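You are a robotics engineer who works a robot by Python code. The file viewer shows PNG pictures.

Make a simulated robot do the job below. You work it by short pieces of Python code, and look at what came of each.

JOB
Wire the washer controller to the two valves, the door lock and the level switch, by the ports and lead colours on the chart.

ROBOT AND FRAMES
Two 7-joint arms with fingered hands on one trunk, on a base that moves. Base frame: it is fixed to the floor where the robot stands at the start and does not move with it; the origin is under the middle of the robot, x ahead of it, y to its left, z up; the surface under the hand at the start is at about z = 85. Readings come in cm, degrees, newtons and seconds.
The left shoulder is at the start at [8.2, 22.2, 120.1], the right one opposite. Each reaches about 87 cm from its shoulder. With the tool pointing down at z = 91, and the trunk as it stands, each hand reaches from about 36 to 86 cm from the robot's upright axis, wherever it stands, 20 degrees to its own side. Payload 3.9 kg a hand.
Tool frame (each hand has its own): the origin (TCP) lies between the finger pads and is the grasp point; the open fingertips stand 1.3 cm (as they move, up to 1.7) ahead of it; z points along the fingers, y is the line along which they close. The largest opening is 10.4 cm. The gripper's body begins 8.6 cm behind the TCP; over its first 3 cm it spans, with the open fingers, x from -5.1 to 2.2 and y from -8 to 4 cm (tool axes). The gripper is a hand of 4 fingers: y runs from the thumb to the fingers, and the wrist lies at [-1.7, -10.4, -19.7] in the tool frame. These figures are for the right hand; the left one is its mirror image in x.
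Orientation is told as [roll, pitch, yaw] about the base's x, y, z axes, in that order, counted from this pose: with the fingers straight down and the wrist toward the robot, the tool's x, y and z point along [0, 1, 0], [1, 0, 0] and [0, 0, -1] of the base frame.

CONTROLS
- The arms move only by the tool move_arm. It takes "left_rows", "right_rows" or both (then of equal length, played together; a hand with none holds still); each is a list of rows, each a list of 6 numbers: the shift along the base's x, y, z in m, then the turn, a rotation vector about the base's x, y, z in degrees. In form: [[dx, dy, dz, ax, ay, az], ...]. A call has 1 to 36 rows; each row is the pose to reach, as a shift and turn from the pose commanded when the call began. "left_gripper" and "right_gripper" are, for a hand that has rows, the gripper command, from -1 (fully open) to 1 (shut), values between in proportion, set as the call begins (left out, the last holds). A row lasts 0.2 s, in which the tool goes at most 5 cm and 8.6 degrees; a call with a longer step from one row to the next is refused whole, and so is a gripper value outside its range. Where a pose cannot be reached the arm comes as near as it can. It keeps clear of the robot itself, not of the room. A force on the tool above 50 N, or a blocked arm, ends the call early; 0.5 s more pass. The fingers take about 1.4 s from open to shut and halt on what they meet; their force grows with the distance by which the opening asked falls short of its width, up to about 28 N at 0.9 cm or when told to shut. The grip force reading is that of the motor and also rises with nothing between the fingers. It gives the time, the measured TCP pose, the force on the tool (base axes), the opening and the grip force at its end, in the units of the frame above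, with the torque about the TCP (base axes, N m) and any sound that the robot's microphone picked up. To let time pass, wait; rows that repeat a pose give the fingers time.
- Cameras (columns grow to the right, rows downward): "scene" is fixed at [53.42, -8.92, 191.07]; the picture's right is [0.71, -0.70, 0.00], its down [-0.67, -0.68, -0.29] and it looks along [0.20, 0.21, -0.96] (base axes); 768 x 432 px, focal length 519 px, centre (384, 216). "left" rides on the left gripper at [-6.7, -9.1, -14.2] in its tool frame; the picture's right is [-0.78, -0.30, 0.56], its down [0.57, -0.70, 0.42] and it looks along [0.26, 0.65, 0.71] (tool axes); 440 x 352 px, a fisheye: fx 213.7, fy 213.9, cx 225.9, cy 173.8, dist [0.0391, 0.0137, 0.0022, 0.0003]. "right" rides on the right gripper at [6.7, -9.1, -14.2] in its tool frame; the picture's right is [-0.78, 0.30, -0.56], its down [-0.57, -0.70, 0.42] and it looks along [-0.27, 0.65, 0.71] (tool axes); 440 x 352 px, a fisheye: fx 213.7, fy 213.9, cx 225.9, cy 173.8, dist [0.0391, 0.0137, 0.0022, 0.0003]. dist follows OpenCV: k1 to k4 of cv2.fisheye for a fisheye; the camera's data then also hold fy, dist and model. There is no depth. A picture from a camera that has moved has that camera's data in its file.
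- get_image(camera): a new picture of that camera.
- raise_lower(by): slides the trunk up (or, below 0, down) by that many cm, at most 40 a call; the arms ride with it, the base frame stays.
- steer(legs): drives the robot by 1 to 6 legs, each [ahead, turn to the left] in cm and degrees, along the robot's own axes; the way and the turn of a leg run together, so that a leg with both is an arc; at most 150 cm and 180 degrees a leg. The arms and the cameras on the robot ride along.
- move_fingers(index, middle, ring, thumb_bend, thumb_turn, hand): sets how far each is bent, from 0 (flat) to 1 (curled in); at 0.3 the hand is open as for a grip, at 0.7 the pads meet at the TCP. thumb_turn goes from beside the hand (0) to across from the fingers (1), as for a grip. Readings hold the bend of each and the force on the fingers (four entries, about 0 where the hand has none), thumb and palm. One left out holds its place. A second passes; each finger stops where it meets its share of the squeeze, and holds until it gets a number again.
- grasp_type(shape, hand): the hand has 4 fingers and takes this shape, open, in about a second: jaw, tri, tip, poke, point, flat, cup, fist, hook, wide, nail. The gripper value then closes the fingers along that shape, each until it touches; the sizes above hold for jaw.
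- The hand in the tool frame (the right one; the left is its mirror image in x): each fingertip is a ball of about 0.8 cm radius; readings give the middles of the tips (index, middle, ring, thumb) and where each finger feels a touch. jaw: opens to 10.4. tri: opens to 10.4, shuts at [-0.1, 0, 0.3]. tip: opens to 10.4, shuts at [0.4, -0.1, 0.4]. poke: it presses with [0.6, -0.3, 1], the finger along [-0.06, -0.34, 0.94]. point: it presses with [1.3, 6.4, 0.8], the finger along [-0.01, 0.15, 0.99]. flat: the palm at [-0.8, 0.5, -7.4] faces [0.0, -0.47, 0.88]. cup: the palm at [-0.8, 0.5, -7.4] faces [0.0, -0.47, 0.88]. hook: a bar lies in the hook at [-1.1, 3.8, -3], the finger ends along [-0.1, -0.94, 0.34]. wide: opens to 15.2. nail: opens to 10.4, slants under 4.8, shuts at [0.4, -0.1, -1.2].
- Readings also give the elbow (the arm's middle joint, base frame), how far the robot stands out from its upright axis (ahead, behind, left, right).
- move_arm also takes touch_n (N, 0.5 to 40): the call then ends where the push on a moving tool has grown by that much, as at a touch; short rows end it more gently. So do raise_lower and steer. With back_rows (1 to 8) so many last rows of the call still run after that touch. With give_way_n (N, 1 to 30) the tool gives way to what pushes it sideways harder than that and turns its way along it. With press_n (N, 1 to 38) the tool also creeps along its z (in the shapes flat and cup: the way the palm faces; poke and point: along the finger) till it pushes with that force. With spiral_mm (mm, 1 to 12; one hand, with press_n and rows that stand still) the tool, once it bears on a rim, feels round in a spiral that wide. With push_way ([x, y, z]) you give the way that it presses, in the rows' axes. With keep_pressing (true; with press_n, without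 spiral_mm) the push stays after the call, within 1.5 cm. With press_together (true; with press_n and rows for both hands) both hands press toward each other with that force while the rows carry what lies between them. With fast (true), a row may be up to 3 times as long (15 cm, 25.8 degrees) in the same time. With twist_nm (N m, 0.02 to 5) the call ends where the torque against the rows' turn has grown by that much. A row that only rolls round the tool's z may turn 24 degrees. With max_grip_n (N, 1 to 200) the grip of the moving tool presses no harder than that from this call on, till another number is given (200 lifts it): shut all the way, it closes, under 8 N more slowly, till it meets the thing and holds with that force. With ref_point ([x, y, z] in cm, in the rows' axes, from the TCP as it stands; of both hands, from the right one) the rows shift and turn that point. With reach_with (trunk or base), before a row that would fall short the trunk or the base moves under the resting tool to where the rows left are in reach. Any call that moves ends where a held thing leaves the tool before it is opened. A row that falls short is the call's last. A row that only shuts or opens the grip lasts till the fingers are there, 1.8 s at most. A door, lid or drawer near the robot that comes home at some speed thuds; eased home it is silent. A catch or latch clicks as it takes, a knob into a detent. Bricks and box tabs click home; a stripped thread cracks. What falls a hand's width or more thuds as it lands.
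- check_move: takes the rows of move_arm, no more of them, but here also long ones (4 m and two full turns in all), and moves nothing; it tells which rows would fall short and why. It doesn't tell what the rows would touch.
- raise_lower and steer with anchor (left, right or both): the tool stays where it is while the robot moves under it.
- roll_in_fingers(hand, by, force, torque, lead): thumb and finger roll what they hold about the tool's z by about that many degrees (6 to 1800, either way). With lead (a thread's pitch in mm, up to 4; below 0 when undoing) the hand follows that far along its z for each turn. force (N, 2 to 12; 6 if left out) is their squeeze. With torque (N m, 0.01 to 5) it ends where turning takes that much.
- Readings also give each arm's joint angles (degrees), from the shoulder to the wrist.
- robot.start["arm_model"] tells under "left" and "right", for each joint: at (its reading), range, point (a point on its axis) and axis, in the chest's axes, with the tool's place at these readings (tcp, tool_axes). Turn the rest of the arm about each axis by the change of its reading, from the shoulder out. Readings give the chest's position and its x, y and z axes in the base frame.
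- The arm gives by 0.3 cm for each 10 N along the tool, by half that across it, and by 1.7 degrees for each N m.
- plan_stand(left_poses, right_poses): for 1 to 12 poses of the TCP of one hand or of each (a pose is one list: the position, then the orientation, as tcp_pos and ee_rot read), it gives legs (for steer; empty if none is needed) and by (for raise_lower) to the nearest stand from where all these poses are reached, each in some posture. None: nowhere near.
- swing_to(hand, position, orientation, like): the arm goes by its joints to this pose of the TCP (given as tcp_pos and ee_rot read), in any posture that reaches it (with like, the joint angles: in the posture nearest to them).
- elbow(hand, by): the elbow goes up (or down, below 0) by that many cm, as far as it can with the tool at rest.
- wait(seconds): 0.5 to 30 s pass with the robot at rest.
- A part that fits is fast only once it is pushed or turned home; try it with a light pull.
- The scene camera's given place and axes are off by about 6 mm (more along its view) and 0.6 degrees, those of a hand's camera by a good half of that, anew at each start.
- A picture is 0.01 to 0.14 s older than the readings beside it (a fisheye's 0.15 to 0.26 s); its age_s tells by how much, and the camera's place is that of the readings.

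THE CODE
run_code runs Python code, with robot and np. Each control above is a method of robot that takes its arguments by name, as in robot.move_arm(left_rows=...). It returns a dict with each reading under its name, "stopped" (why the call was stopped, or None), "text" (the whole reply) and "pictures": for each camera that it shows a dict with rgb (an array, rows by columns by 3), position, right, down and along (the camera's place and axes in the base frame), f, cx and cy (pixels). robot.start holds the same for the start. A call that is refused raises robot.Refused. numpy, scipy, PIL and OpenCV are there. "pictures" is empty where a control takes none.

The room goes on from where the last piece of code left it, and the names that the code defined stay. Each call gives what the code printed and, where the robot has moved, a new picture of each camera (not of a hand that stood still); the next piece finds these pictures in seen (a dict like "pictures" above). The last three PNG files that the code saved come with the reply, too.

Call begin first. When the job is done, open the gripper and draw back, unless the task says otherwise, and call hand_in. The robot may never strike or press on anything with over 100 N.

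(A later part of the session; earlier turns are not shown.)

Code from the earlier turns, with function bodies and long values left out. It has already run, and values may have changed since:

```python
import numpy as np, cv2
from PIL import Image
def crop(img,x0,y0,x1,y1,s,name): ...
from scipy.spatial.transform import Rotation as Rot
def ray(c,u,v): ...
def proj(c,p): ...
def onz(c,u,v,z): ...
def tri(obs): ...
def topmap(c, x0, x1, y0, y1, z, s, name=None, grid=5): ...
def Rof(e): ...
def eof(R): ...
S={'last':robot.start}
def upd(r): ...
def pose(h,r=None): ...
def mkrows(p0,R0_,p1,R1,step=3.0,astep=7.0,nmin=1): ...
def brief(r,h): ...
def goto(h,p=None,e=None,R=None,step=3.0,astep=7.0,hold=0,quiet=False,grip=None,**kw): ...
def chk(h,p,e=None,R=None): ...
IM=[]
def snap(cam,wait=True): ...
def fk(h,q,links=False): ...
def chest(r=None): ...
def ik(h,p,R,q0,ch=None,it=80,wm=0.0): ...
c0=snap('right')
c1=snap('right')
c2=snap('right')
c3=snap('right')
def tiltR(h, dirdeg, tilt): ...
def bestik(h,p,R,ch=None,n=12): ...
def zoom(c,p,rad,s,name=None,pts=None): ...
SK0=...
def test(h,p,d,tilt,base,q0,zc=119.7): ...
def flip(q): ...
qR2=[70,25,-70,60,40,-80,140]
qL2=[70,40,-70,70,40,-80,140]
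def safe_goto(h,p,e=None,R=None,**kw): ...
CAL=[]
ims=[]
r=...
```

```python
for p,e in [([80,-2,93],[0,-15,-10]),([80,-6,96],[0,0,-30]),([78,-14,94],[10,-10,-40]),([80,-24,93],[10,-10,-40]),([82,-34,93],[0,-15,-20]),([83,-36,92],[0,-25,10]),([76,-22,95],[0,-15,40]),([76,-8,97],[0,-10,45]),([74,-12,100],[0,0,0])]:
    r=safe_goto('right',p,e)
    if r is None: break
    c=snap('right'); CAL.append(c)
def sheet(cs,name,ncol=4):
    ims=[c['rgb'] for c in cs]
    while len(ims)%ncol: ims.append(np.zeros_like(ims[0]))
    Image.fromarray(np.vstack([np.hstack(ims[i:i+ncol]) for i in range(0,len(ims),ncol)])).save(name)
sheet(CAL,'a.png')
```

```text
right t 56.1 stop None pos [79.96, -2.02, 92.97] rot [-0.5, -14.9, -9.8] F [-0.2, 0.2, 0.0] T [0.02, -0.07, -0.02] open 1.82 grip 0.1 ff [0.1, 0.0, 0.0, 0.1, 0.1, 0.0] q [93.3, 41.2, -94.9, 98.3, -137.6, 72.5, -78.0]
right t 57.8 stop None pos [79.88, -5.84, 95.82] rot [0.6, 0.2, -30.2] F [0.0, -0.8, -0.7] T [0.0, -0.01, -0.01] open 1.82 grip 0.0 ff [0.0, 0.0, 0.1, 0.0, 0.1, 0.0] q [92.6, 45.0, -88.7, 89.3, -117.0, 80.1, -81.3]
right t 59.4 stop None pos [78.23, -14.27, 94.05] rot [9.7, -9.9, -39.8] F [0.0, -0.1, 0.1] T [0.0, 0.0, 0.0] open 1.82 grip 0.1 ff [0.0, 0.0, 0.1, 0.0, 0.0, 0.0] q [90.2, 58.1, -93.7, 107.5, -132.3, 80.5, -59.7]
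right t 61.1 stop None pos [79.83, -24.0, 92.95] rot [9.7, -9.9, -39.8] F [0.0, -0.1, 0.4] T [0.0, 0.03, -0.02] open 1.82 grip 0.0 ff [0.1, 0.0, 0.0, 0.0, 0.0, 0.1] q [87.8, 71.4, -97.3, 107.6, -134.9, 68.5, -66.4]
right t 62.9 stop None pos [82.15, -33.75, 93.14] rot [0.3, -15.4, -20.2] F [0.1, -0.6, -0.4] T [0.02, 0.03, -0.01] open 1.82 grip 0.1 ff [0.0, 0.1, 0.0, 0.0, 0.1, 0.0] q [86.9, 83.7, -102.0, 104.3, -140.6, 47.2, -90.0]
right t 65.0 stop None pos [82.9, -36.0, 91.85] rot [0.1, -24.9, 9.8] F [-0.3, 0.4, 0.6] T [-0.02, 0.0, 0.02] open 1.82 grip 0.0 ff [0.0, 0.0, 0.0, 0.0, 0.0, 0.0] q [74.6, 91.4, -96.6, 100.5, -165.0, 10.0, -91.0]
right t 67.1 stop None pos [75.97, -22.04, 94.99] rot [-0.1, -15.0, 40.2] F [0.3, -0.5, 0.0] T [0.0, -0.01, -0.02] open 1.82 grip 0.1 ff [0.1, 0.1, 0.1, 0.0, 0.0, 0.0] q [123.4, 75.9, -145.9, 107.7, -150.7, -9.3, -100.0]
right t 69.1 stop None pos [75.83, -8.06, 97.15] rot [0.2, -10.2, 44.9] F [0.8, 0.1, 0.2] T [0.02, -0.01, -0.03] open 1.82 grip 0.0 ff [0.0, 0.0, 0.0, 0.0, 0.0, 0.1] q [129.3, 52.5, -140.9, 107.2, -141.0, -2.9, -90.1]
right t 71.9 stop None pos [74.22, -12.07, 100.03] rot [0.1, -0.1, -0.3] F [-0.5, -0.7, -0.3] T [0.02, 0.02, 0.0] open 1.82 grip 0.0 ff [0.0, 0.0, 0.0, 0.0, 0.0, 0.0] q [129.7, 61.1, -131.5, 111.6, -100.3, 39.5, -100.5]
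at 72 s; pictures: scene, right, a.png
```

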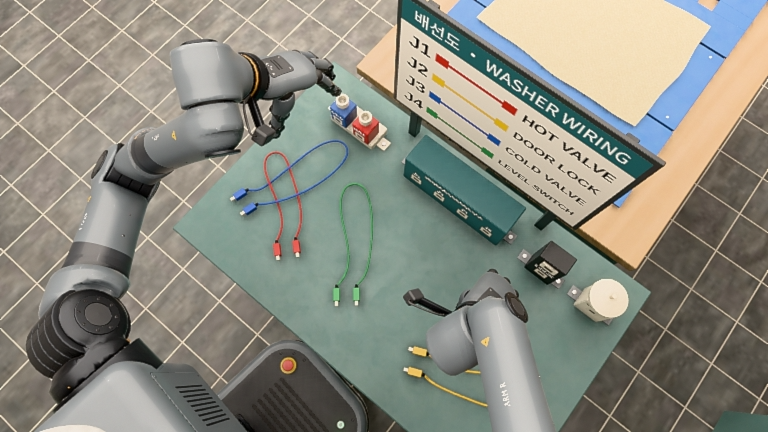

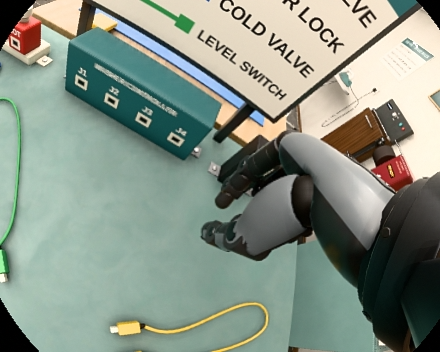

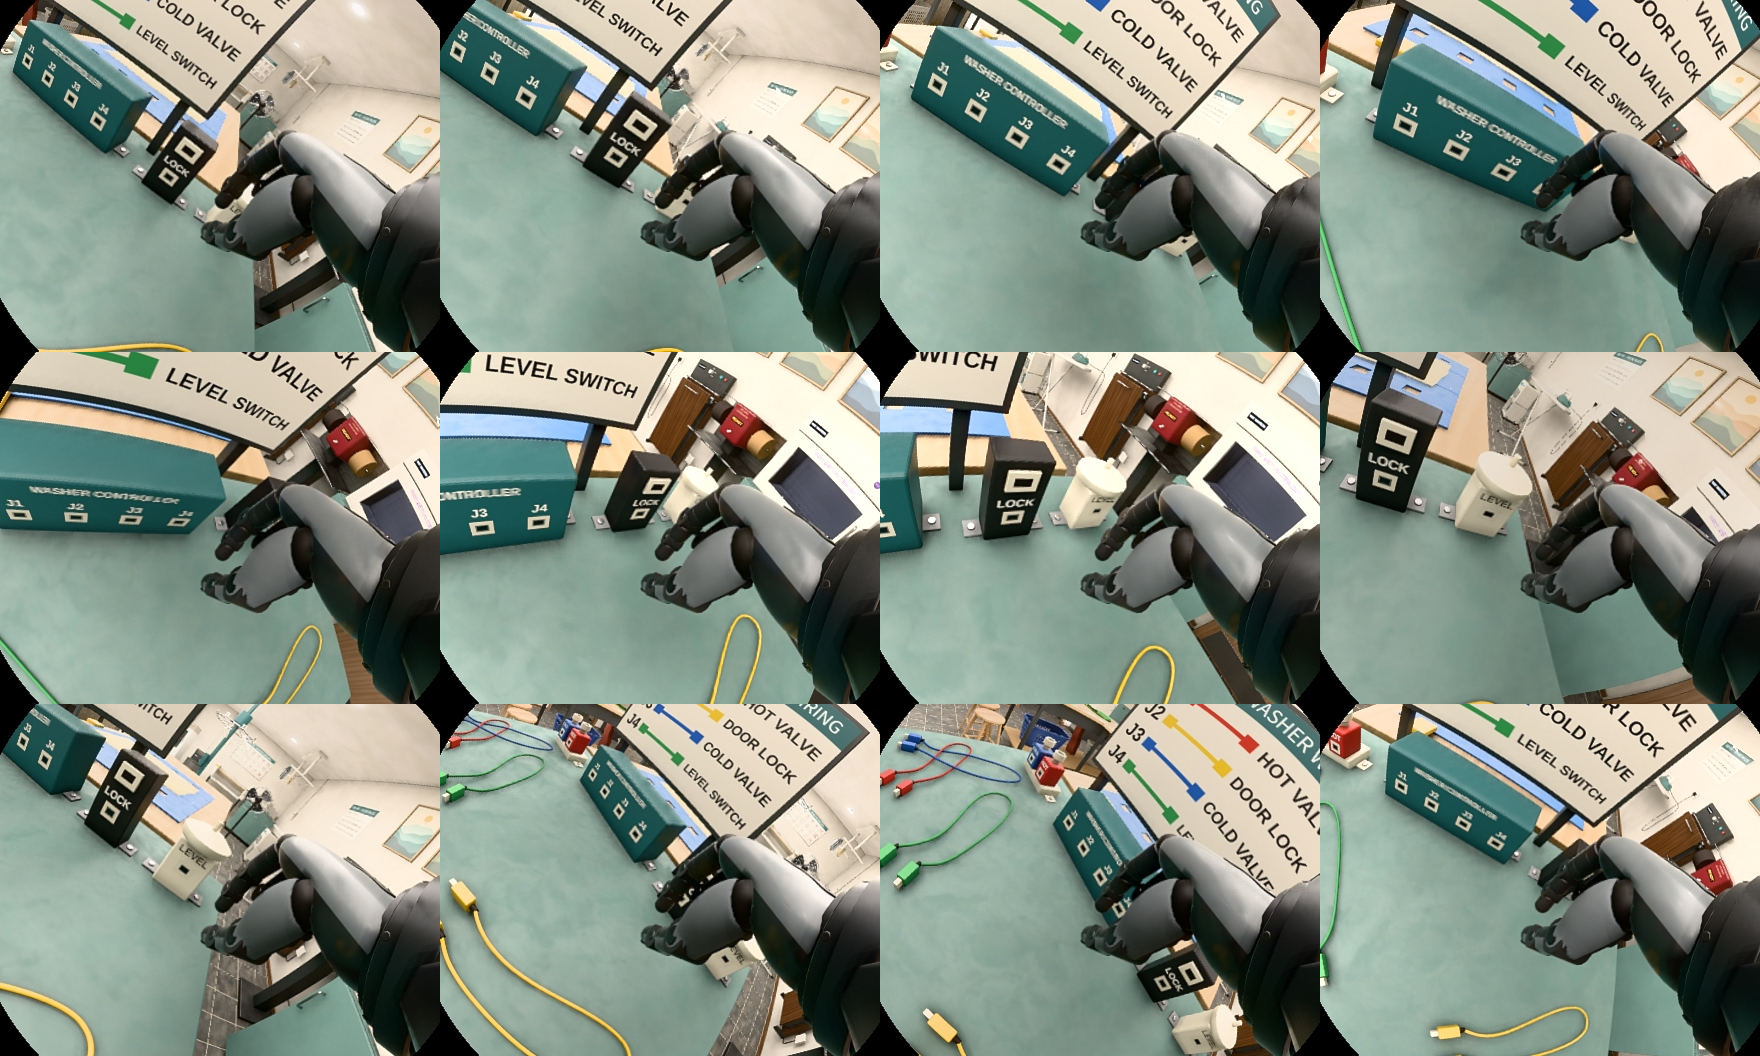

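```python
from scipy.optimize import least_squares
from scipy.special import erf
HE={'right':np.zeros(6),'left':np.zeros(6),'scene':np.zeros(6)}
def corr(c,d=None):
    d=HE[c['cam']] if d is None else d
    A=np.array([c['right'],c['down'],c['along']]).T
    U,_,Vt=np.linalg.svd(A); A=U@Vt
    A2=A@Rot.from_rotvec(d[3:],degrees=True).as_matrix()
    o=dict(c); o['position']=np.array(c['position'])+A@d[:3]; o['right'],o['down'],o['along']=A2.T
    return o
YAW=6.3
def faceaxes(yaw=None):
    a=np.radians(YAW if yaw is None else yaw); n=np.array([np.cos(a),np.sin(a),0]); u=np.array([np.sin(a),-np.cos(a),0]); return n,u,np.array([0,0,1.])
def rect(c,p,u,w,hw,hh,s):
    a=np.arange(-hw,hw+1e-6,1/s); b=np.arange(hh,-hh-1e-6,-1/s); A,B=np.meshgrid(a,b)
    uv=proj(c,np.asarray(p)+A[...,None]*u+B[...,None]*w).astype(np.float32)
    return cv2.remap(c['rgb'],uv[...,0],uv[...,1],cv2.INTER_CUBIC),A,B,uv
def box(A,B,a,b,w,h,sa,sb):
    return 0.25*(erf((A-a+w/2)/sa)-erf((A-a-w/2)/sa))*(erf((B-b+h/2)/sb)-erf((B-b-h/2)/sb))
def findsock(c,p,name,search=1.2):
    n,u,w=faceaxes()
    uv=proj(c,p)
    if not(10<uv[0]<c['rgb'].shape[1]-10 and 10<uv[1]<c['rgb'].shape[0]-10): return None
    im,A,B,_=rect(c,p,u,w,2.8,2.6,15)
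    g=im.astype(float)[...,1] if name in('hot',) else im.astype(float)[...,0]
    if name=='level': 
        T=1-box(A,B,0,0,1.15,.75,.12,.12); hw,hh=1.0,0.8
    else:
        T=box(A,B,0,0,2.3,1.9,.12,.12)-box(A,B,0,0,1.15,.75,.12,.12); hw,hh=1.45,1.2
    m=(abs(A[0])<=hw); k=(abs(B[:,0])<=hh); T=T[k][:,m]
    res=cv2.matchTemplate(g.astype(np.float32),T.astype(np.float32),cv2.TM_CCOEFF_NORMED)
    aa=A[0][np.arange(res.shape[1])+T.shape[1]//2]; bb=B[:,0][np.arange(res.shape[0])+T.shape[0]//2]
    res[:,abs(aa)>search]=-1; res[abs(bb)>search]=-1
    i,j=np.unravel_index(res.argmax(),res.shape); a0,b0=aa[j],bb[i]
    M=(abs(A-a0)<=hw)&(abs(B-b0)<=hh)
    def f(x,ret=False):
        X=[np.ones(M.sum()),box(A[M],B[M],x[0],x[1],x[4],x[5],x[6],x[7])]
        if name!='level': X.append(box(A[M],B[M],x[0],x[1],x[2],x[3],x[6],x[7]))
        X=np.array(X).T; co=np.linalg.lstsq(X,g[M],rcond=None)[0]
        return np.r_[X@co-g[M],(x[2:6]-[2.3,1.9,1.15,.75])*30]
    o=least_squares(f,[a0,b0,2.3,1.9,1.15,.75,.12,.12],bounds=([-3,-3,1.8,1.4,.6,.3,.03,.03],[3,3,3,2.6,1.7,1.2,.6,.6]))
    r2=1-(o.fun[:-4]**2).sum()/((g[M]-g[M].mean())**2).sum()
    q=np.asarray(p)+o.x[0]*u+o.x[1]*w
    return dict(uv=proj(c,q),r2=r2,x=o.x,im=im,q=q)
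SK={k:np.array(v) for k,v in SK0.items()}
def collect(cs,names,search=1.2,r2min=0.85):
    O=[]
    for c in cs:
        for k in names:
            d=findsock(corr(c),SK[k],k,search)
            if d and d['r2']>r2min: O.append((c,k,d))
    return O
OB=collect(CAL,['J1','J2','J3','J4','lock','level'])
print(len(OB)); 
print(np.round(np.median([d['x'] for c,k,d in OB if k!='level'],0),2))
def BA(OB,cams,free,verbose=True):
    def un(x):
        return {cm:x[6*i:6*i+6] for i,cm in enumerate(cams)},{k:x[6*len(cams)+3*i:6*len(cams)+3*i+3] for i,k in enumerate(free)}
    def f(x):
        he,sk=un(x); r=[]
        for c,k,d in OB: r+=list(proj(corr(c,he.get(c['cam'])),sk.get(k,SK[k]))-d['uv'])
        for cm in cams: r+=list(he[cm]/np.array([.4,.4,.4,.4,.4,.4])*0.4)
        return np.array(r)
    x0=np.concatenate([HE[cm] for cm in cams]+[SK[k] for k in free])
    o=least_squares(f,x0,loss='soft_l1',f_scale=0.6)
    he,sk=un(o.x); res=o.fun[:2*len(OB)].reshape(-1,2)
    if verbose:
        print('rms',np.sqrt((res**2).mean()),{k:np.round(v,3) for k,v in he.items()})
        for k in sk: print(k,np.round(sk[k],2),sum(1 for o_ in OB if o_[1]==k))
    return he,sk,res
he,sk,res=BA(OB,['right'],['J1','J2','J3','J4','lock','level'])
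for (c,k,d),r_ in zip(OB,res): print(c['id'],k,round(d['r2'],2),np.round(r_,2))
```

```text
47
[ 0.56 -0.01  2.38  2.    1.24  0.83  0.14  0.16]
rms 0.6123683459593795 {'right': array([-0.154, -0.057, -0.657,  0.167, -0.065, -0.022])}
J1 [85.35 13.49 88.96] 7
J2 [86.07  7.55 88.91] 8
J3 [86.8   1.57 88.88] 10
J4 [87.49 -4.42 88.89] 9
lock [ 89.2  -17.75  88.79] 7
level [ 90.74 -29.73  88.73] 6
12 J1 0.98 [0.07 0.27]
12 J2 0.98 [-0.05  0.42]
12 J3 0.99 [0.07 0.59]
12 J4 0.99 [0.14 0.62]
12 lock 0.99 [-0.03  0.5 ]
13 J2 0.98 [ 1.25 -0.55]
13 J3 0.98 [ 1.36 -0.35]
13 J4 0.99 [ 1.44 -0.3 ]
13 lock 0.99 [ 0.93 -0.28]
14 J1 0.99 [-0.42 -0.13]
14 J2 0.99 [-0.61  0.11]
14 J3 0.99 [-0.45  0.39]
14 J4 0.99 [-0.14  0.56]
14 level 0.96 [-0.44  0.45]
15 J1 0.99 [0.46 1.03]
15 J2 0.99 [0.3  1.16]
15 J3 0.99 [0.46 1.22]
16 J1 0.97 [-0.63 -0.64]
16 J2 0.98 [-0.7  -0.51]
16 J3 0.99 [-0.32 -0.49]
16 J4 0.98 [ 0.05 -0.26]
17 J3 0.98 [-0.9  -0.22]
17 J4 0.99 [-0.83  0.03]
17 lock 0.98 [-1.48  0.1 ]
18 lock 0.98 [ 0.82 -0.44]
18 level 0.99 [ 0.34 -0.42]
19 lock 0.98 [0.02 0.49]
19 level 0.99 [0.04 0.29]
20 J3 0.99 [-0.44 -0.06]
20 J4 0.99 [-0.52 -0.19]
20 lock 0.99 [-0.62 -0.23]
20 level 1.0 [-0.39 -0.2 ]
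21 J1 0.98 [ 0.17 -0.5 ]
21 J2 0.98 [ 0.1  -0.37]
21 J3 0.98 [ 0.15 -0.18]
21 J4 0.99 [ 0.18 -0.11]
21 level 0.99 [0.25 0.25]
22 J1 0.98 [-0.13 -0.7 ]
22 J2 0.99 [-0.24 -0.68]
22 J3 0.98 [-0.18 -0.54]
22 J4 0.87 [-0.32 -0.91]
22 lock 0.99 [-0.1  -0.65]
22 level 0.99 [ 0.18 -0.48]
23 J1 0.98 [0.52 1.21]
23 J2 0.99 [0.48 1.3 ]
23 J3 0.99 [0.65 1.42]
23 J4 0.99 [0.78 1.52]
at 72 s; pictures: none, as the robot has not moved
```

```python
HE['right']=he['right'].copy(); SK.update({k:v.copy() for k,v in sk.items()}); YAW=6.8
goto('right',[62,-25,110],[0,0,0],quiet=True)
upd(robot.grasp_type(shape='tip',hand='left'))
r=upd(robot.move_arm(left_rows=[[0]*6]*3,left_gripper=0.6))
r=upd(robot.move_fingers(middle=1,ring=1,hand='left')); print(r['left_fingertips'])
CALL=[]
for p,e in [([72,36,104],[0,0,0]),([73,42,97],[0,-15,0]),([75,42,94],[0,-25,10]),([74,36,95],[-10,-10,40]),([76,22,95],[-10,-10,40]),([76,20,94],[0,-20,10]),([76,12,94],[0,-20,0]),([74,22,97],[0,-15,-30]),([72,40,98],[0,-15,-30])]:
    r=safe_goto('left',p,e)
    if r is None: break
    c=snap('left'); CALL.append(c)
sheet(CALL,'a.png',3)
```

```text
[[-0.82, 1.7, 0.36], [1.05, -0.73, -5.57], [3.01, -1.01, -6.11], [0.01, -2.04, 0.37]]
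left t 80.1 stop None pos [72.17, 36.17, 104.08] rot [-0.2, 0.1, -0.1] F [-0.3, -0.5, -0.3] T [-0.01, 0.03, 0.03] open 2.24 grip 0.0 ff [0.1, 0.0, 0.0, 0.0, 0.1, 0.1] q [7.9, 59.3, 7.6, 127.0, 52.9, -88.1, 29.6]
left t 81.8 stop None pos [72.91, 42.05, 97.15] rot [0.1, -15.2, 0.1] F [-0.8, 0.1, -0.4] T [0.03, 0.0, 0.0] open 2.24 grip 0.1 ff [0.1, 0.0, 0.0, 0.0, 0.0, 0.1] q [-10.1, 48.4, 13.0, 124.8, 40.1, -61.8, 17.3]
left t 83.2 stop None pos [74.88, 42.02, 93.91] rot [0.0, -25.0, 10.2] F [0.5, 1.1, 0.0] T [0.02, 0.0, 0.0] open 2.24 grip 0.0 ff [0.1, 0.1, 0.0, 0.0, 0.0, 0.0] q [-11.0, 35.5, 6.1, 122.0, 14.3, -51.2, 26.2]
left t 85.1 stop None pos [74.12, 35.91, 95.07] rot [-10.4, -9.9, 40.1] F [-0.3, -0.3, 0.5] T [0.0, -0.01, 0.0] open 2.24 grip 0.1 ff [0.0, 0.0, 0.1, 0.1, 0.1, 0.0] q [2.9, 22.6, -1.8, 123.8, -5.3, -86.0, 51.3]
left t 87.1 stop None pos [76.07, 22.12, 95.01] rot [-9.8, -10.0, 40.0] F [1.3, 0.1, 0.1] T [-0.03, 0.01, -0.01] open 2.24 grip 0.1 ff [0.0, 0.1, 0.1, 0.0, 0.0, 0.1] q [11.8, 15.2, -21.5, 118.7, -20.2, -94.5, 62.9]
left t 89.1 stop None pos [75.71, 19.92, 93.86] rot [0.2, -20.0, 9.8] F [-0.4, -0.3, -1.0] T [0.02, -0.03, 0.02] open 2.24 grip 0.2 ff [0.0, 0.0, 0.0, 0.0, 0.0, 0.0] q [4.8, 26.6, -26.0, 124.7, -13.7, -74.5, 46.8]
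left t 90.7 stop None pos [76.18, 12.03, 94.01] rot [0.3, -19.8, -0.1] F [-0.2, 0.6, 1.0] T [0.01, 0.03, -0.01] open 2.24 grip 0.1 ff [0.0, 0.0, 0.0, 0.0, 0.0, 0.0] q [10.5, 23.8, -33.4, 122.5, -12.2, -73.9, 44.6]
left t 92.8 stop None pos [73.98, 21.98, 96.95] rot [-0.2, -15.1, -30.0] F [1.6, -0.9, 0.2] T [-0.04, 0.0, 0.0] open 2.24 grip 0.0 ff [0.1, 0.0, 0.0, 0.1, 0.0, 0.0] q [3.4, 48.8, -7.4, 130.4, 48.1, -61.5, 8.3]
left t 95.1 stop None pos [71.84, 40.03, 98.11] rot [-0.4, -15.3, -29.8] F [-0.4, 0.4, 0.3] T [0.0, -0.02, 0.02] open 2.24 grip 0.0 ff [0.0, 0.0, 0.1, 0.0, 0.0, 0.1] q [-8.6, 55.5, 20.1, 117.4, 79.7, -63.4, -20.1]
at 96 s; pictures: scene, right, left, a.png
```

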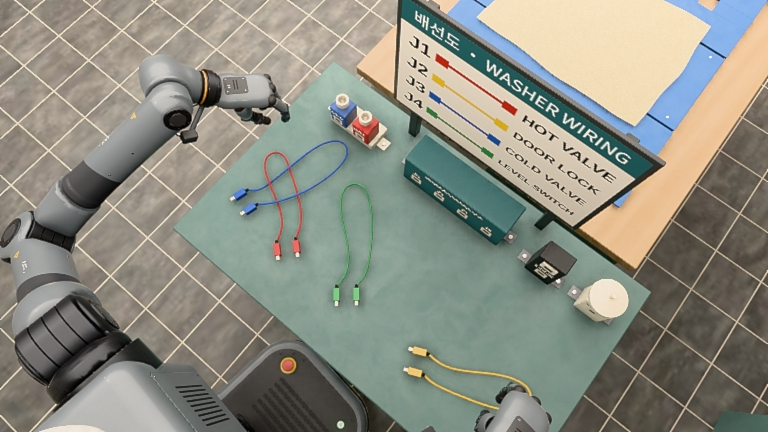

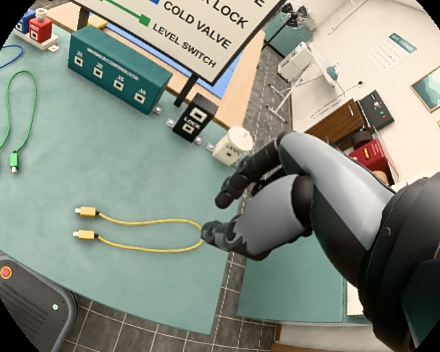

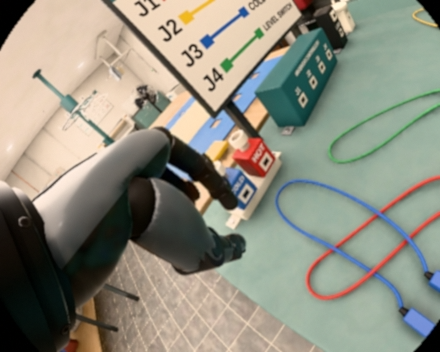

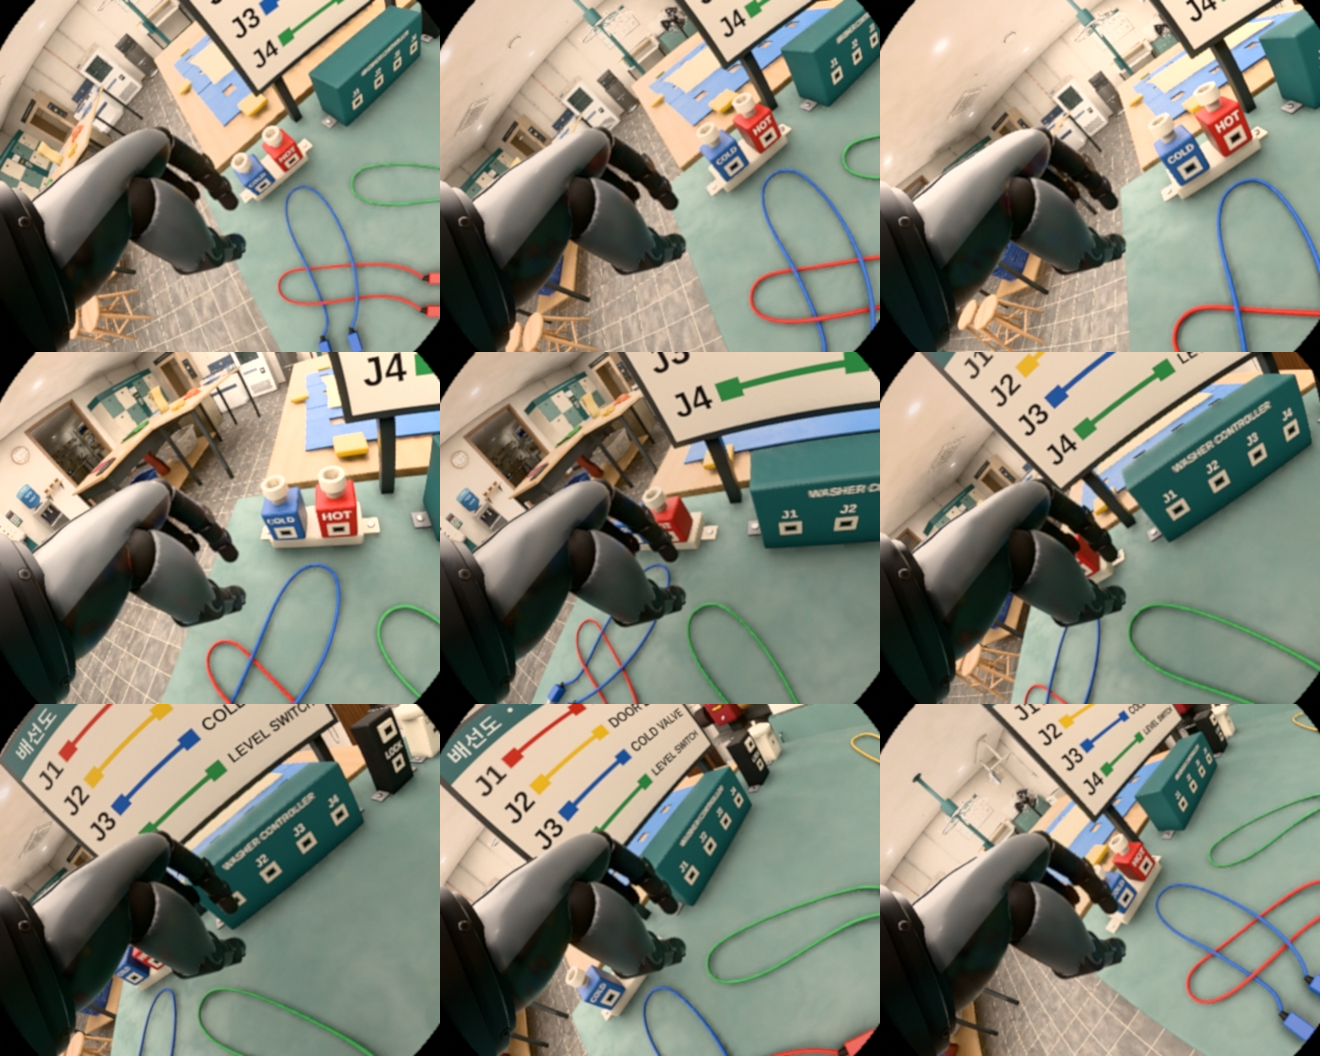

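```python
ALLS=['cold','hot','J1','J2','J3','J4','lock','level']
OB=collect(CAL+CALL+[c0,c1,c2,c3][:0],ALLS,r2min=0.9)
print(len(OB))
def BA2(OB,cams=('right','left'),sp=0.04,sr=0.1,verbose=True):
    ids=sorted({c['id'] for c,k,d in OB}); nc=len(cams)
    def un(x):
        he={cm:x[6*i:6*i+6] for i,cm in enumerate(cams)}
        sk={k:x[6*nc+3*i:6*nc+3*i+3] for i,k in enumerate(ALLS)}
        pe={k:x[6*nc+24+6*i:6*nc+24+6*i+6] for i,k in enumerate(ids)}
        return he,sk,pe
    def f(x):
        he,sk,pe=un(x); r=[]
        cc={i:corr(IM[i],he[IM[i]['cam']]+pe[i]) for i in ids}
        for c,k,d in OB: r+=list((proj(cc[c['id']],sk[k])-d['uv'])/0.12)
        for cm in cams: r+=list(he[cm]/.4)
        for i in ids: r+=list(pe[i]/np.array([sp]*3+[sr]*3))
        return np.array(r)
    x0=np.concatenate([HE[cm] for cm in cams]+[SK[k] for k in ALLS]+[np.zeros(6*len(ids))])
    o=least_squares(f,x0,loss='soft_l1',f_scale=2,max_nfev=30)
    he,sk,pe=un(o.x); res=o.fun[:2*len(OB)].reshape(-1,2)*0.12
    cov=np.linalg.inv(o.jac.T@o.jac); sd=un(np.sqrt(np.diag(cov)))
    if verbose:
        print('rms',np.sqrt((res**2).mean()))
        for k in he: print(k,np.round(he[k],3),np.round(sd[0][k],2))
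        for k in sk: print(k,np.round(sk[k],2),np.round(sd[1][k],2),sum(1 for o_ in OB if o_[1]==k))
        print('pose err rms',np.round(np.sqrt((np.array(list(pe.values()))**2).mean(0)),3))
    return he,sk,res
he,sk,res=BA2(OB)
HE.update({k:v.copy() for k,v in he.items()}); SK.update({k:v.copy() for k,v in sk.items()})
OB=collect(CAL+CALL,ALLS,search=0.6,r2min=0.9)
he,sk,res=BA2(OB)
HE.update({k:v.copy() for k,v in he.items()}); SK.update({k:v.copy() for k,v in sk.items()})
for k in ALLS: print(k,np.round(np.median([d['x'][2:6] for c,kk,d in OB if kk==k],0),2))
n,u,w=faceaxes()
for k in ALLS: print(k,np.round([SK[k]@n,SK[k]@u,SK[k][2]],2))
```

```text
89
rms 0.06795440805360092
right [-0.167 -0.195 -0.652  0.008  0.054 -0.054] [0.07 0.07 0.07 0.09 0.08 0.08]
left [ 0.212 -0.406  0.708 -0.192 -0.27  -0.163] [0.08 0.08 0.07 0.12 0.11 0.08]
cold [82.86 34.82 89.03] [0.06 0.05 0.11] 8
hot [83.6  28.68 89.01] [0.05 0.05 0.1 ] 8
J1 [85.41 13.44 88.99] [0.04 0.04 0.1 ] 13
J2 [86.12  7.5  88.98] [0.04 0.04 0.1 ] 15
J3 [86.83  1.56 88.97] [0.04 0.04 0.1 ] 15
J4 [87.55 -4.38 88.96] [0.04 0.04 0.1 ] 12
lock [ 89.21 -17.75  88.9 ] [0.05 0.04 0.1 ] 9
level [ 90.61 -29.65  88.92] [0.07 0.04 0.11] 9
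pose err rms [0.03  0.029 0.019 0.079 0.091 0.054]
rms 0.02742378389539597
right [-0.142 -0.204 -0.649 -0.014  0.046 -0.053] [0.07 0.07 0.07 0.09 0.08 0.08]
left [ 0.173 -0.394  0.701 -0.179 -0.213 -0.203] [0.08 0.08 0.07 0.12 0.11 0.08]
cold [82.89 34.85 89.  ] [0.06 0.05 0.11] 8
hot [83.62 28.69 88.99] [0.05 0.04 0.1 ] 8
J1 [85.44 13.43 88.98] [0.04 0.04 0.1 ] 13
J2 [86.14  7.48 88.98] [0.04 0.04 0.1 ] 15
J3 [86.85  1.54 88.98] [0.04 0.04 0.1 ] 15
J4 [87.56 -4.4  88.97] [0.04 0.04 0.1 ] 11
lock [ 89.19 -17.77  88.93] [0.05 0.04 0.1 ] 9
level [ 90.62 -29.67  88.93] [0.07 0.04 0.11] 7
pose err rms [0.032 0.029 0.021 0.074 0.081 0.045]
cold [2.51 2.15 1.24 0.75]
hot [2.51 2.13 1.24 0.78]
J1 [2.51 2.09 1.27 0.83]
J2 [2.48 2.11 1.26 0.83]
J3 [2.47 2.08 1.28 0.85]
J4 [2.46 2.07 1.28 0.85]
lock [2.48 2.1  1.31 0.87]
level [2.3  1.9  1.14 0.72]
cold [ 86.43 -24.79  89.  ]
hot [ 86.43 -18.59  88.99]
J1 [86.43 -3.22 88.98]
J2 [86.43  2.77 88.98]
J3 [86.42  8.75 88.98]
J4 [86.42 14.74 88.97]
lock [86.46 28.21 88.93]
level [86.47 40.19 88.93]
at 96 s; pictures: none, as the robot has not moved
```

```python
from scipy.spatial import ConvexHull
from scipy.ndimage import binary_dilation
DIM=dict(L=2.6,W=1.5,H=1.2,tl=0.9,tw=0.85,th=0.45)
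CORN=np.array([[i,j,k] for i in(0,1) for j in(0,1) for k in(0,1)],float)
FACES=[((4,5,7,6),(1,0,0)),((0,1,3,2),(-1,0,0)),((2,3,7,6),(0,1,0)),((0,1,5,4),(0,-1,0)),((1,3,7,5),(0,0,1)),((0,2,6,4),(0,0,-1))]
def plugboxes(p,R,D=None):
    # p: middle of the body; R columns: forward, left, up
    D=D or DIM
    b=(CORN-.5)*[D['L'],D['W'],D['H']]; t=(CORN-[0,.5,.5])*[D['tl'],D['tw'],D['th']]+[D['L']/2,0,0]
    return p+b@R.T,p+t@R.T
def sdpoly(poly,X):
    c=poly.mean(0); e=np.roll(poly,-1,0)-poly; nn=np.stack([e[:,1],-e[:,0]],1); nn/=np.linalg.norm(nn,axis=1)[:,None]+1e-9
    sg=np.sign(((c-poly)*nn).sum(1)); nn*=sg[:,None]
    return X@nn.T-(poly*nn).sum(1)
def soft(poly,X,sig): return (0.5*(1+erf(sdpoly(poly,X)/sig))).prod(1)
def layers(c,p,R,X,sig,D=None):
    out=[]
    for V in plugboxes(p,R,D):
        uv=proj(c,V); hull=uv[ConvexHull(uv).vertices]
        M=0.5*(1+erf(sdpoly(hull,X).min(1)/sig)); fs=[]
        for idx,nrm in FACES:
            vis=(R@np.array(nrm))@(c['position']-V[list(idx)].mean(0))>0
            fs.append(0.5*(1+erf(np.maximum(sdpoly(uv[list(idx)],X).min(1),-4*sig)/sig))+1e-9 if vis else np.zeros(len(X)))
        fs=np.array(fs); fs=fs/fs.sum(0); out.append((M,fs))
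    (Mb,fb),(Mt,ft)=out
    front=R[:,0]@(c['position']-(p+R[:,0]*(D or DIM)['L']/2))>0
    if front: wt=Mt; wb=Mb*(1-Mt)
    else: wb=Mb; wt=Mt*(1-Mb)
    return wb,fb,wt,ft
def fingermask(rgb,thr=85):
    a=rgb.astype(float); mx=a.max(-1); mn=a.min(-1)
    return (mx<thr)&((mx-mn)<0.55*mx+8)
def prep(c,p,R,margin=3.5,mask=True):
    uv=proj(c,np.vstack(plugboxes(p,R))); H,W=c['rgb'].shape[:2]
    x0,y0=np.maximum(np.floor(uv.min(0)-margin-2),0).astype(int); x1,y1=np.minimum(np.ceil(uv.max(0)+margin+2),[W-1,H-1]).astype(int)
    U,V=np.meshgrid(np.arange(x0,x1+1),np.arange(y0,y1+1)); X=np.stack([U.ravel(),V.ravel()],1).astype(float)
    sd=np.max([sdpoly((lambda q:q[ConvexHull(q).vertices])(proj(c,B)),X).min(1) for B in plugboxes(p,R)],0)
    k=sd>-margin
    if mask is not False:
        fm=binary_dilation(fingermask(c['rgb']),iterations=1) if mask is True else mask
        k&=~fm[V.ravel(),U.ravel()]
    X=X[k]; Y=c['rgb'][X[:,1].astype(int),X[:,0].astype(int)].astype(float)
    return X,Y
SIG={'right':0.8,'left':1.4,'scene':0.8}
def presid(c,p,R,X,Y,D=None):
    wb,fb,wt,ft=layers(c,p,R,X,SIG[c['cam']],D); bg=1-wb-wt; Xc=(X-X.mean(0))/20
    cols=[bg,bg*Xc[:,0],bg*Xc[:,1],wb,wt]+[wb*f for f in fb]+[wt*f for f in ft]
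    A=np.array(cols).T; lam=np.array([1e-3,.05,.05,1e-3,1e-3]+[0.3]*6+[1.0]*6)
    co=np.linalg.solve(A.T@A+np.diag(lam),A.T@Y)
    return (A@co-Y).ravel()
def Rz(a): return Rot.from_euler('z',a,degrees=True).as_matrix()
def drawplug(c,p,R,rad=30,s=10,D=None):
    im,x0,y0=zoom(c,p+R[:,0]*0.4,rad,s)
    for V in plugboxes(p,R,D):
        uv=(proj(c,V)-[x0,y0]+.5)*s-.5
        for idx,nrm in FACES:
            if (R@np.array(nrm))@(c['position']-V[list(idx)].mean(0))>0:
                cv2.polylines(im,[np.round(uv[list(idx)]*16).astype(np.int32)],True,(255,0,255),1,cv2.LINE_AA,4)
    o=np.zeros((2*rad*s,2*rad*s,3),np.uint8); o[:im.shape[0],:im.shape[1]]=im[:2*rad*s,:2*rad*s]
    return o
ZT=85.15
cc1=corr(c1)
a=onz(cc1,151,211,ZT+1.2); b=onz(cc1,145.5,255.5,ZT+1.2); ta=onz(cc1,127,206,ZT+.6); print(a,b,ta)
views=[corr(c) for c in [c0,c1,c2,c3,CAL[-1]]]
x=np.array([a[0],a[1],121,b[0],b[1],121,ZT+.6,2.6,1.5,1.2,.9,.85,.45])
for it in range(3):
    def un(x): return [(np.array([x[0],x[1],x[6]]),Rz(x[2])),(np.array([x[3],x[4],x[6]]),Rz(x[5]))],dict(zip(['L','W','H','tl','tw','th'],x[7:13]))
    pl,D=un(x); DIM=D
    if it==0: x=np.r_[x,np.zeros(2*len(views))]
    def vv(x,i):
        c=dict(views[i]); c['cx']+=x[13+2*i]; c['cy']+=x[14+2*i]; return c
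    data=[(i,j,*prep(vv(x,i),*pl[j])) for i in range(len(views)) for j in range(2) if not(i==4 and j==1)]
    def f(x):
        pl,D=un(x); return np.concatenate([presid(vv(x,i),*pl[j],X,Y,D) for i,j,X,Y in data]+[x[13:]*60])
    o=least_squares(f,x,diff_step=None,x_scale=np.r_[[.1,.1,2]*2,[.1]*7,[.5]*(2*len(views))],loss='soft_l1',f_scale=15,max_nfev=25); x=o.x
    print(np.round(x,2),o.cost)
pl,DIM=un(x)
Image.fromarray(np.vstack([np.hstack([drawplug(vv(x,i),*pl[j],25,8) for i in range(4)]) for j in range(2)])).save('a.png')
```

```text
[ 61.37899016 -11.72009804  86.35      ] [ 57.92363719 -13.8283609   86.35      ] [60.36651984 -9.79830963 85.75      ]
[ 6.1310e+01 -1.1730e+01  1.2110e+02  5.7890e+01 -1.3800e+01  1.2058e+02
  8.6030e+01  2.5700e+00  1.2800e+00  1.3300e+00  8.8000e-01  6.1000e-01
  8.1000e-01 -2.0000e-02 -6.0000e-02 -5.4000e-01 -1.0000e-01  1.6000e+00
  2.0000e-02  4.0000e-02 -7.2000e-01 -9.7000e-01 -1.5800e+00] 943265.7868260314
[ 6.1310e+01 -1.1730e+01  1.2113e+02  5.7890e+01 -1.3800e+01  1.2059e+02
  8.6010e+01  2.5700e+00  1.2800e+00  1.3300e+00  8.8000e-01  6.1000e-01
  8.2000e-01 -2.0000e-02 -1.3000e-01 -5.3000e-01 -1.9000e-01  1.5700e+00
  0.0000e+00  4.0000e-02 -7.2000e-01 -9.7000e-01 -1.5700e+00] 851912.0837088746
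[ 6.1310e+01 -1.1730e+01  1.2113e+02  5.7890e+01 -1.3800e+01  1.2059e+02
  8.6010e+01  2.5700e+00  1.2800e+00  1.3300e+00  8.8000e-01  6.1000e-01
  8.2000e-01 -2.0000e-02 -1.3000e-01 -5.2000e-01 -1.9000e-01  1.5700e+00
  0.0000e+00  4.0000e-02 -7.2000e-01 -9.7000e-01 -1.5800e+00] 851848.8181688277
at 96 s; pictures: a.png
```

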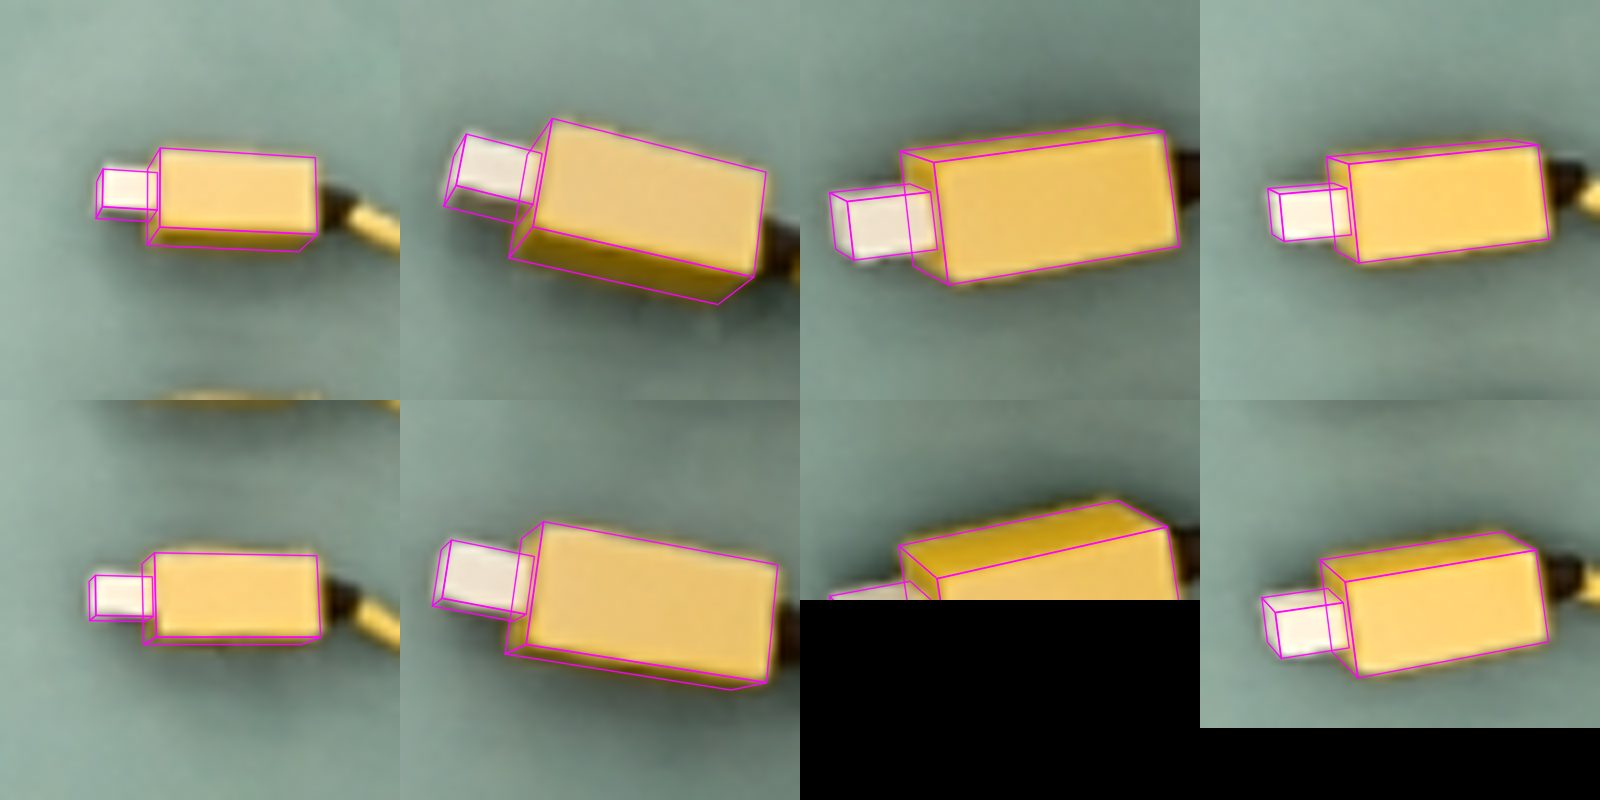

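```python
np.set_printoptions(suppress=True)
goto('left',[62,42,110],[0,0,0],quiet=True)
for p,e in [([64,10,96],[0,-50,70]),([64,10,96],[0,-55,60]),([66,8,96],[0,-50,80])]:
    for q0 in ([20,50,-40,110,90,-30,0],[20,50,-40,110,-90,30,-150],[20,50,-40,110,0,0,90]):
        q,er,m,pts=ik('right',p,Rof(e),q0,wm=0.15); print(p,e,round(er,1),round(m),np.round(q),np.round(pts[3]),np.round(pts[5]))
print(S['last']['right_joint angles'])
```

```text
[64, 10, 96] [0, -50, 70] 0.0 17 [ 19.  43. -52. 127.  53. -12. -12.] [ 38. -40.  99.] [ 58. -11. 101.]
[64, 10, 96] [0, -50, 70] 28.9 0 [   6.   15.  -24.  102.  -90.   44. -172.] [ 33. -28.  92.] [ 61. -12. 101.]
[64, 10, 96] [0, -50, 70] 0.0 30 [ 23.  45. -59. 114. -27.   6.  69.] [ 39. -40. 100.] [ 58. -11. 101.]
[64, 10, 96] [0, -55, 60] 0.0 18 [  5.  33. -50. 126.  21.  -9.   3.] [ 31. -36.  94.] [ 54. -10.  99.]
[64, 10, 96] [0, -55, 60] 0.0 12 [  25.   48.  -50.  117. -152.   -1. -159.] [ 40. -41. 102.] [ 54. -10.  99.]
[64, 10, 96] [0, -55, 60] 0.0 29 [  8.  35. -52. 115. -34.   2.  62.] [ 33. -37.  95.] [ 54. -10.  99.]
[66, 8, 96] [0, -50, 80] 0.0 25 [ 13.  30. -30. 119.  93. -41. -52.] [ 36. -35.  95.] [ 64. -14. 101.]
[66, 8, 96] [0, -50, 80] 31.4 0 [  13.    6.  -12.   89.  -90.   65. -172.] [ 36. -24.  92.] [ 68. -14. 101.]
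[66, 8, 96] [0, -50, 80] 0.0 38 [ 31.  48. -60. 106. -21.  23.  69.] [ 42. -41. 103.] [ 64. -14. 101.]
[134.2, 120.4, -120.0, 135.1, -96.0, 66.8, -139.1]
at 97 s; pictures: scene, left
```

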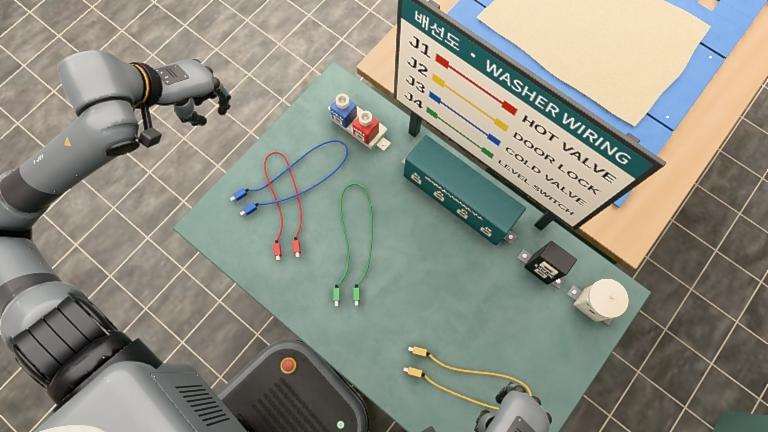

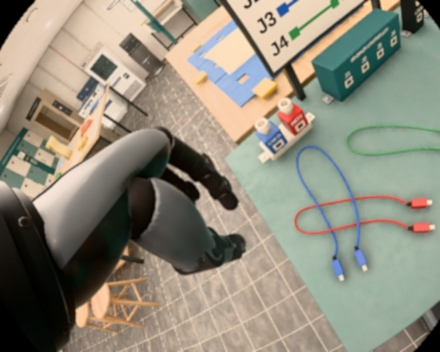

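```python
def handpts(h):
    s=1 if h=='right' else -1
    return np.array([[0,0,1.2],[6.7*s,-9.1,-14.2],[-5*s,4,-3],[2*s,5,-5],[0,-7,-6],[-1.7*s,-10.4,-19.7]])
def preview(h,q1,n=11):
    q0=np.array(S['last'][h+'_joint angles']); cp,cR=chest(); out=[]
    for t in np.linspace(0,1,n):
        p,R,pts,_=fk(h,q0+(np.array(q1)-q0)*t,True); p=cR@p+cp; R=cR@R; pts=pts@cR.T+cp
        hp=p+handpts(h)@R.T; nn=faceaxes()[0]
        print('%.1f'%t,'tcp',np.round(p),'minz',np.round(hp[:,2].min()),'max n',np.round((hp@nn).max()),'cam',np.round(hp[1]),'elbow',np.round(pts[3]))
def swing(h,p,R,like,show=True,go=True):
    q,er,m,pts=ik(h,p,R,like,wm=0.1)
    if show: print('ik',round(er,2),round(m),np.round(q)); preview(h,q)
    if go:
        r=upd(robot.swing_to(hand=h,position=list(map(float,p)),orientation=list(map(float,eof(R))),like=list(map(float,q)))); brief(r,h); return r
swing('right',[68,8,104],Rof([0,-45,80]),[25,45,-45,112,90,-30,-40],go=False)
```

```text
ik 0.0 20 [ 29.  41. -34. 124.  90. -37. -30.]
0.0 tcp [ 62. -25. 110.] minz 109.0 max n 64.0 cam [ 53. -18. 124.] elbow [ 26. -50. 128.]
0.1 tcp [ 60. -16. 111.] minz 110.0 max n 64.0 cam [ 54. -15. 128.] elbow [ 29. -49. 130.]
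0.2 tcp [ 59.  -7. 115.] minz 112.0 max n 64.0 cam [ 56. -12. 132.] elbow [ 33. -49. 132.]
0.3 tcp [ 58.   0. 119.] minz 114.0 max n 64.0 cam [ 60. -11. 134.] elbow [ 37. -48. 132.]
0.4 tcp [ 61.   5. 124.] minz 118.0 max n 65.0 cam [ 65. -10. 134.] elbow [ 41. -47. 130.]
0.5 tcp [ 65.   7. 127.] minz 121.0 max n 67.0 cam [ 69. -11. 130.] elbow [ 44. -46. 127.]
0.6 tcp [ 71.   7. 127.] minz 120.0 max n 72.0 cam [ 72. -11. 123.] elbow [ 47. -45. 123.]
0.7 tcp [ 76.   6. 122.] minz 116.0 max n 77.0 cam [ 71. -10. 116.] elbow [ 48. -43. 118.]
0.8 tcp [ 77.   6. 114.] minz 110.0 max n 78.0 cam [ 67.  -9. 110.] elbow [ 48. -42. 112.]
0.9 tcp [ 74.   7. 107.] minz 107.0 max n 75.0 cam [ 62.  -7. 107.] elbow [ 46. -40. 107.]
1.0 tcp [ 68.   8. 104.] minz 103.0 max n 73.0 cam [ 59.  -7. 108.] elbow [ 43. -39. 102.]
at 97 s; pictures: none, as the robot has not moved
```

```python
swing('right',[68,8,104],Rof([0,-45,80]),[25,45,-45,112,90,-30,-40],show=False)
safe_goto('right',[69,12,95],[0,-45,80])
g1=snap('right')
zoom(corr(g1),[58,7,86],60,9,'a.png');
print(corr(g1)['position'],S['last']['right_elbow'])
```

```text
right t 101.9 stop None pos [67.94, 7.94, 103.99] rot [0.1, -44.7, 79.9] F [0.3, 0.3, -0.3] T [-0.03, -0.01, -0.01] open 1.82 grip 0.0 ff [0.1, 0.0, 0.1, 0.0, 0.1, 0.0] q [43.3, 55.6, -48.4, 124.5, 103.4, -20.3, -33.0]
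right t 103.2 stop None pos [69.06, 12.14, 94.79] rot [0.1, -45.5, 79.9] F [0.6, -0.3, -0.5] T [0.02, -0.04, 0.03] open 1.82 grip 0.0 ff [0.0, 0.0, 0.0, 0.0, 0.0, 0.0] q [37.5, 41.7, -52.2, 112.1, 102.9, -21.0, -47.6]
[58.90002571 -3.48147004 98.54347208] [45.97, -37.94, 103.68]
at 104 s; pictures: scene, right, a.png
```

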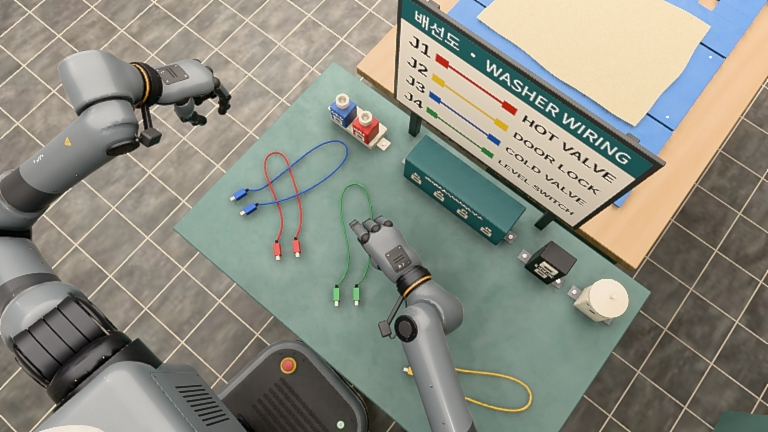

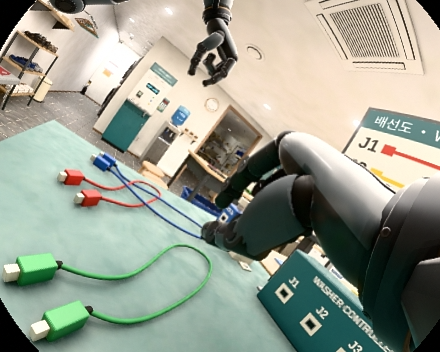

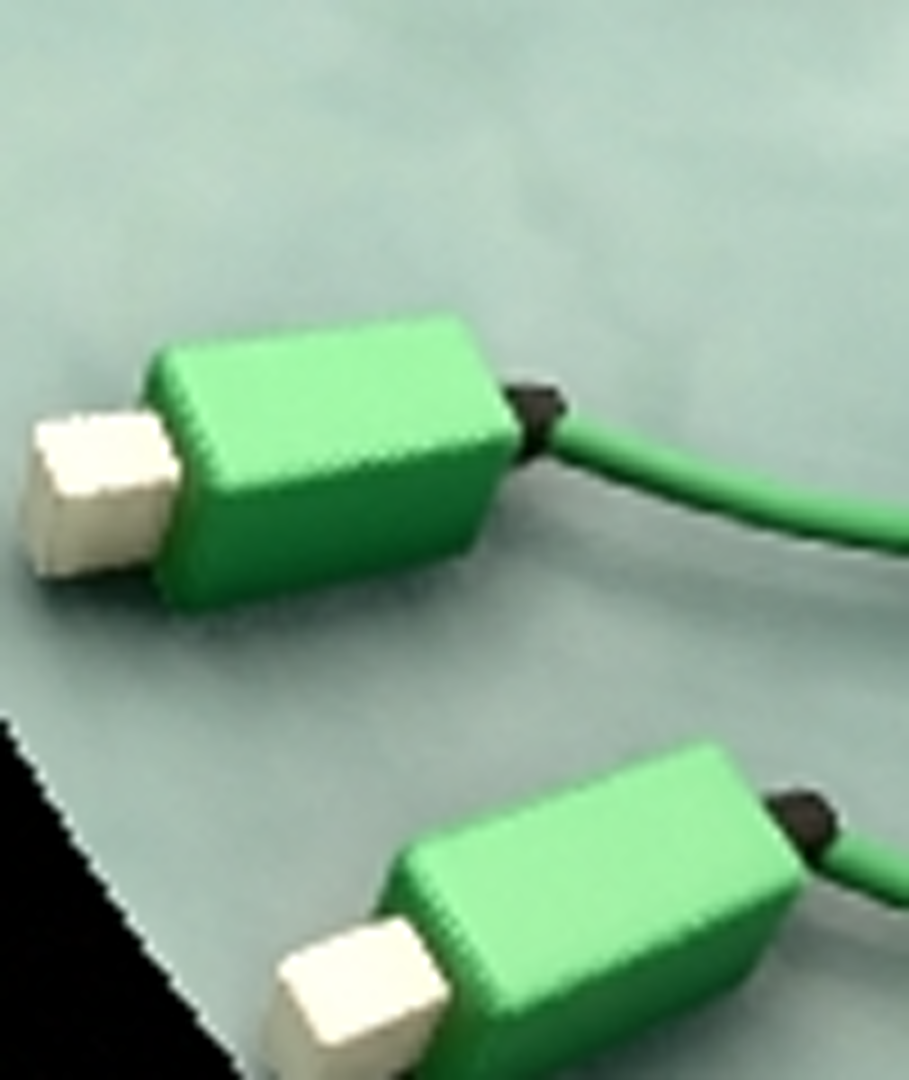

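```python
safe_goto('right',[67,5,93],[0,-55,72])
g2=snap('right'); print(corr(g2)['position'],S['last']['right_elbow'])
zoom(corr(g2),[58,7,86],55,10,'a.png');
```

```text
right t 104.8 stop None pos [66.8, 4.84, 93.06] rot [-0.3, -54.8, 72.1] F [0.1, -0.1, 0.1] T [0.0, -0.03, 0.0] open 1.82 grip 0.0 ff [0.0, 0.1, 0.0, 0.0, 0.0, 0.1] q [12.6, 42.7, -34.7, 118.7, 116.4, -24.4, -71.8]
[54.64341424 -9.28561717 93.8183271 ] [35.57, -39.91, 98.34]
at 105 s; pictures: scene, right, a.png
```

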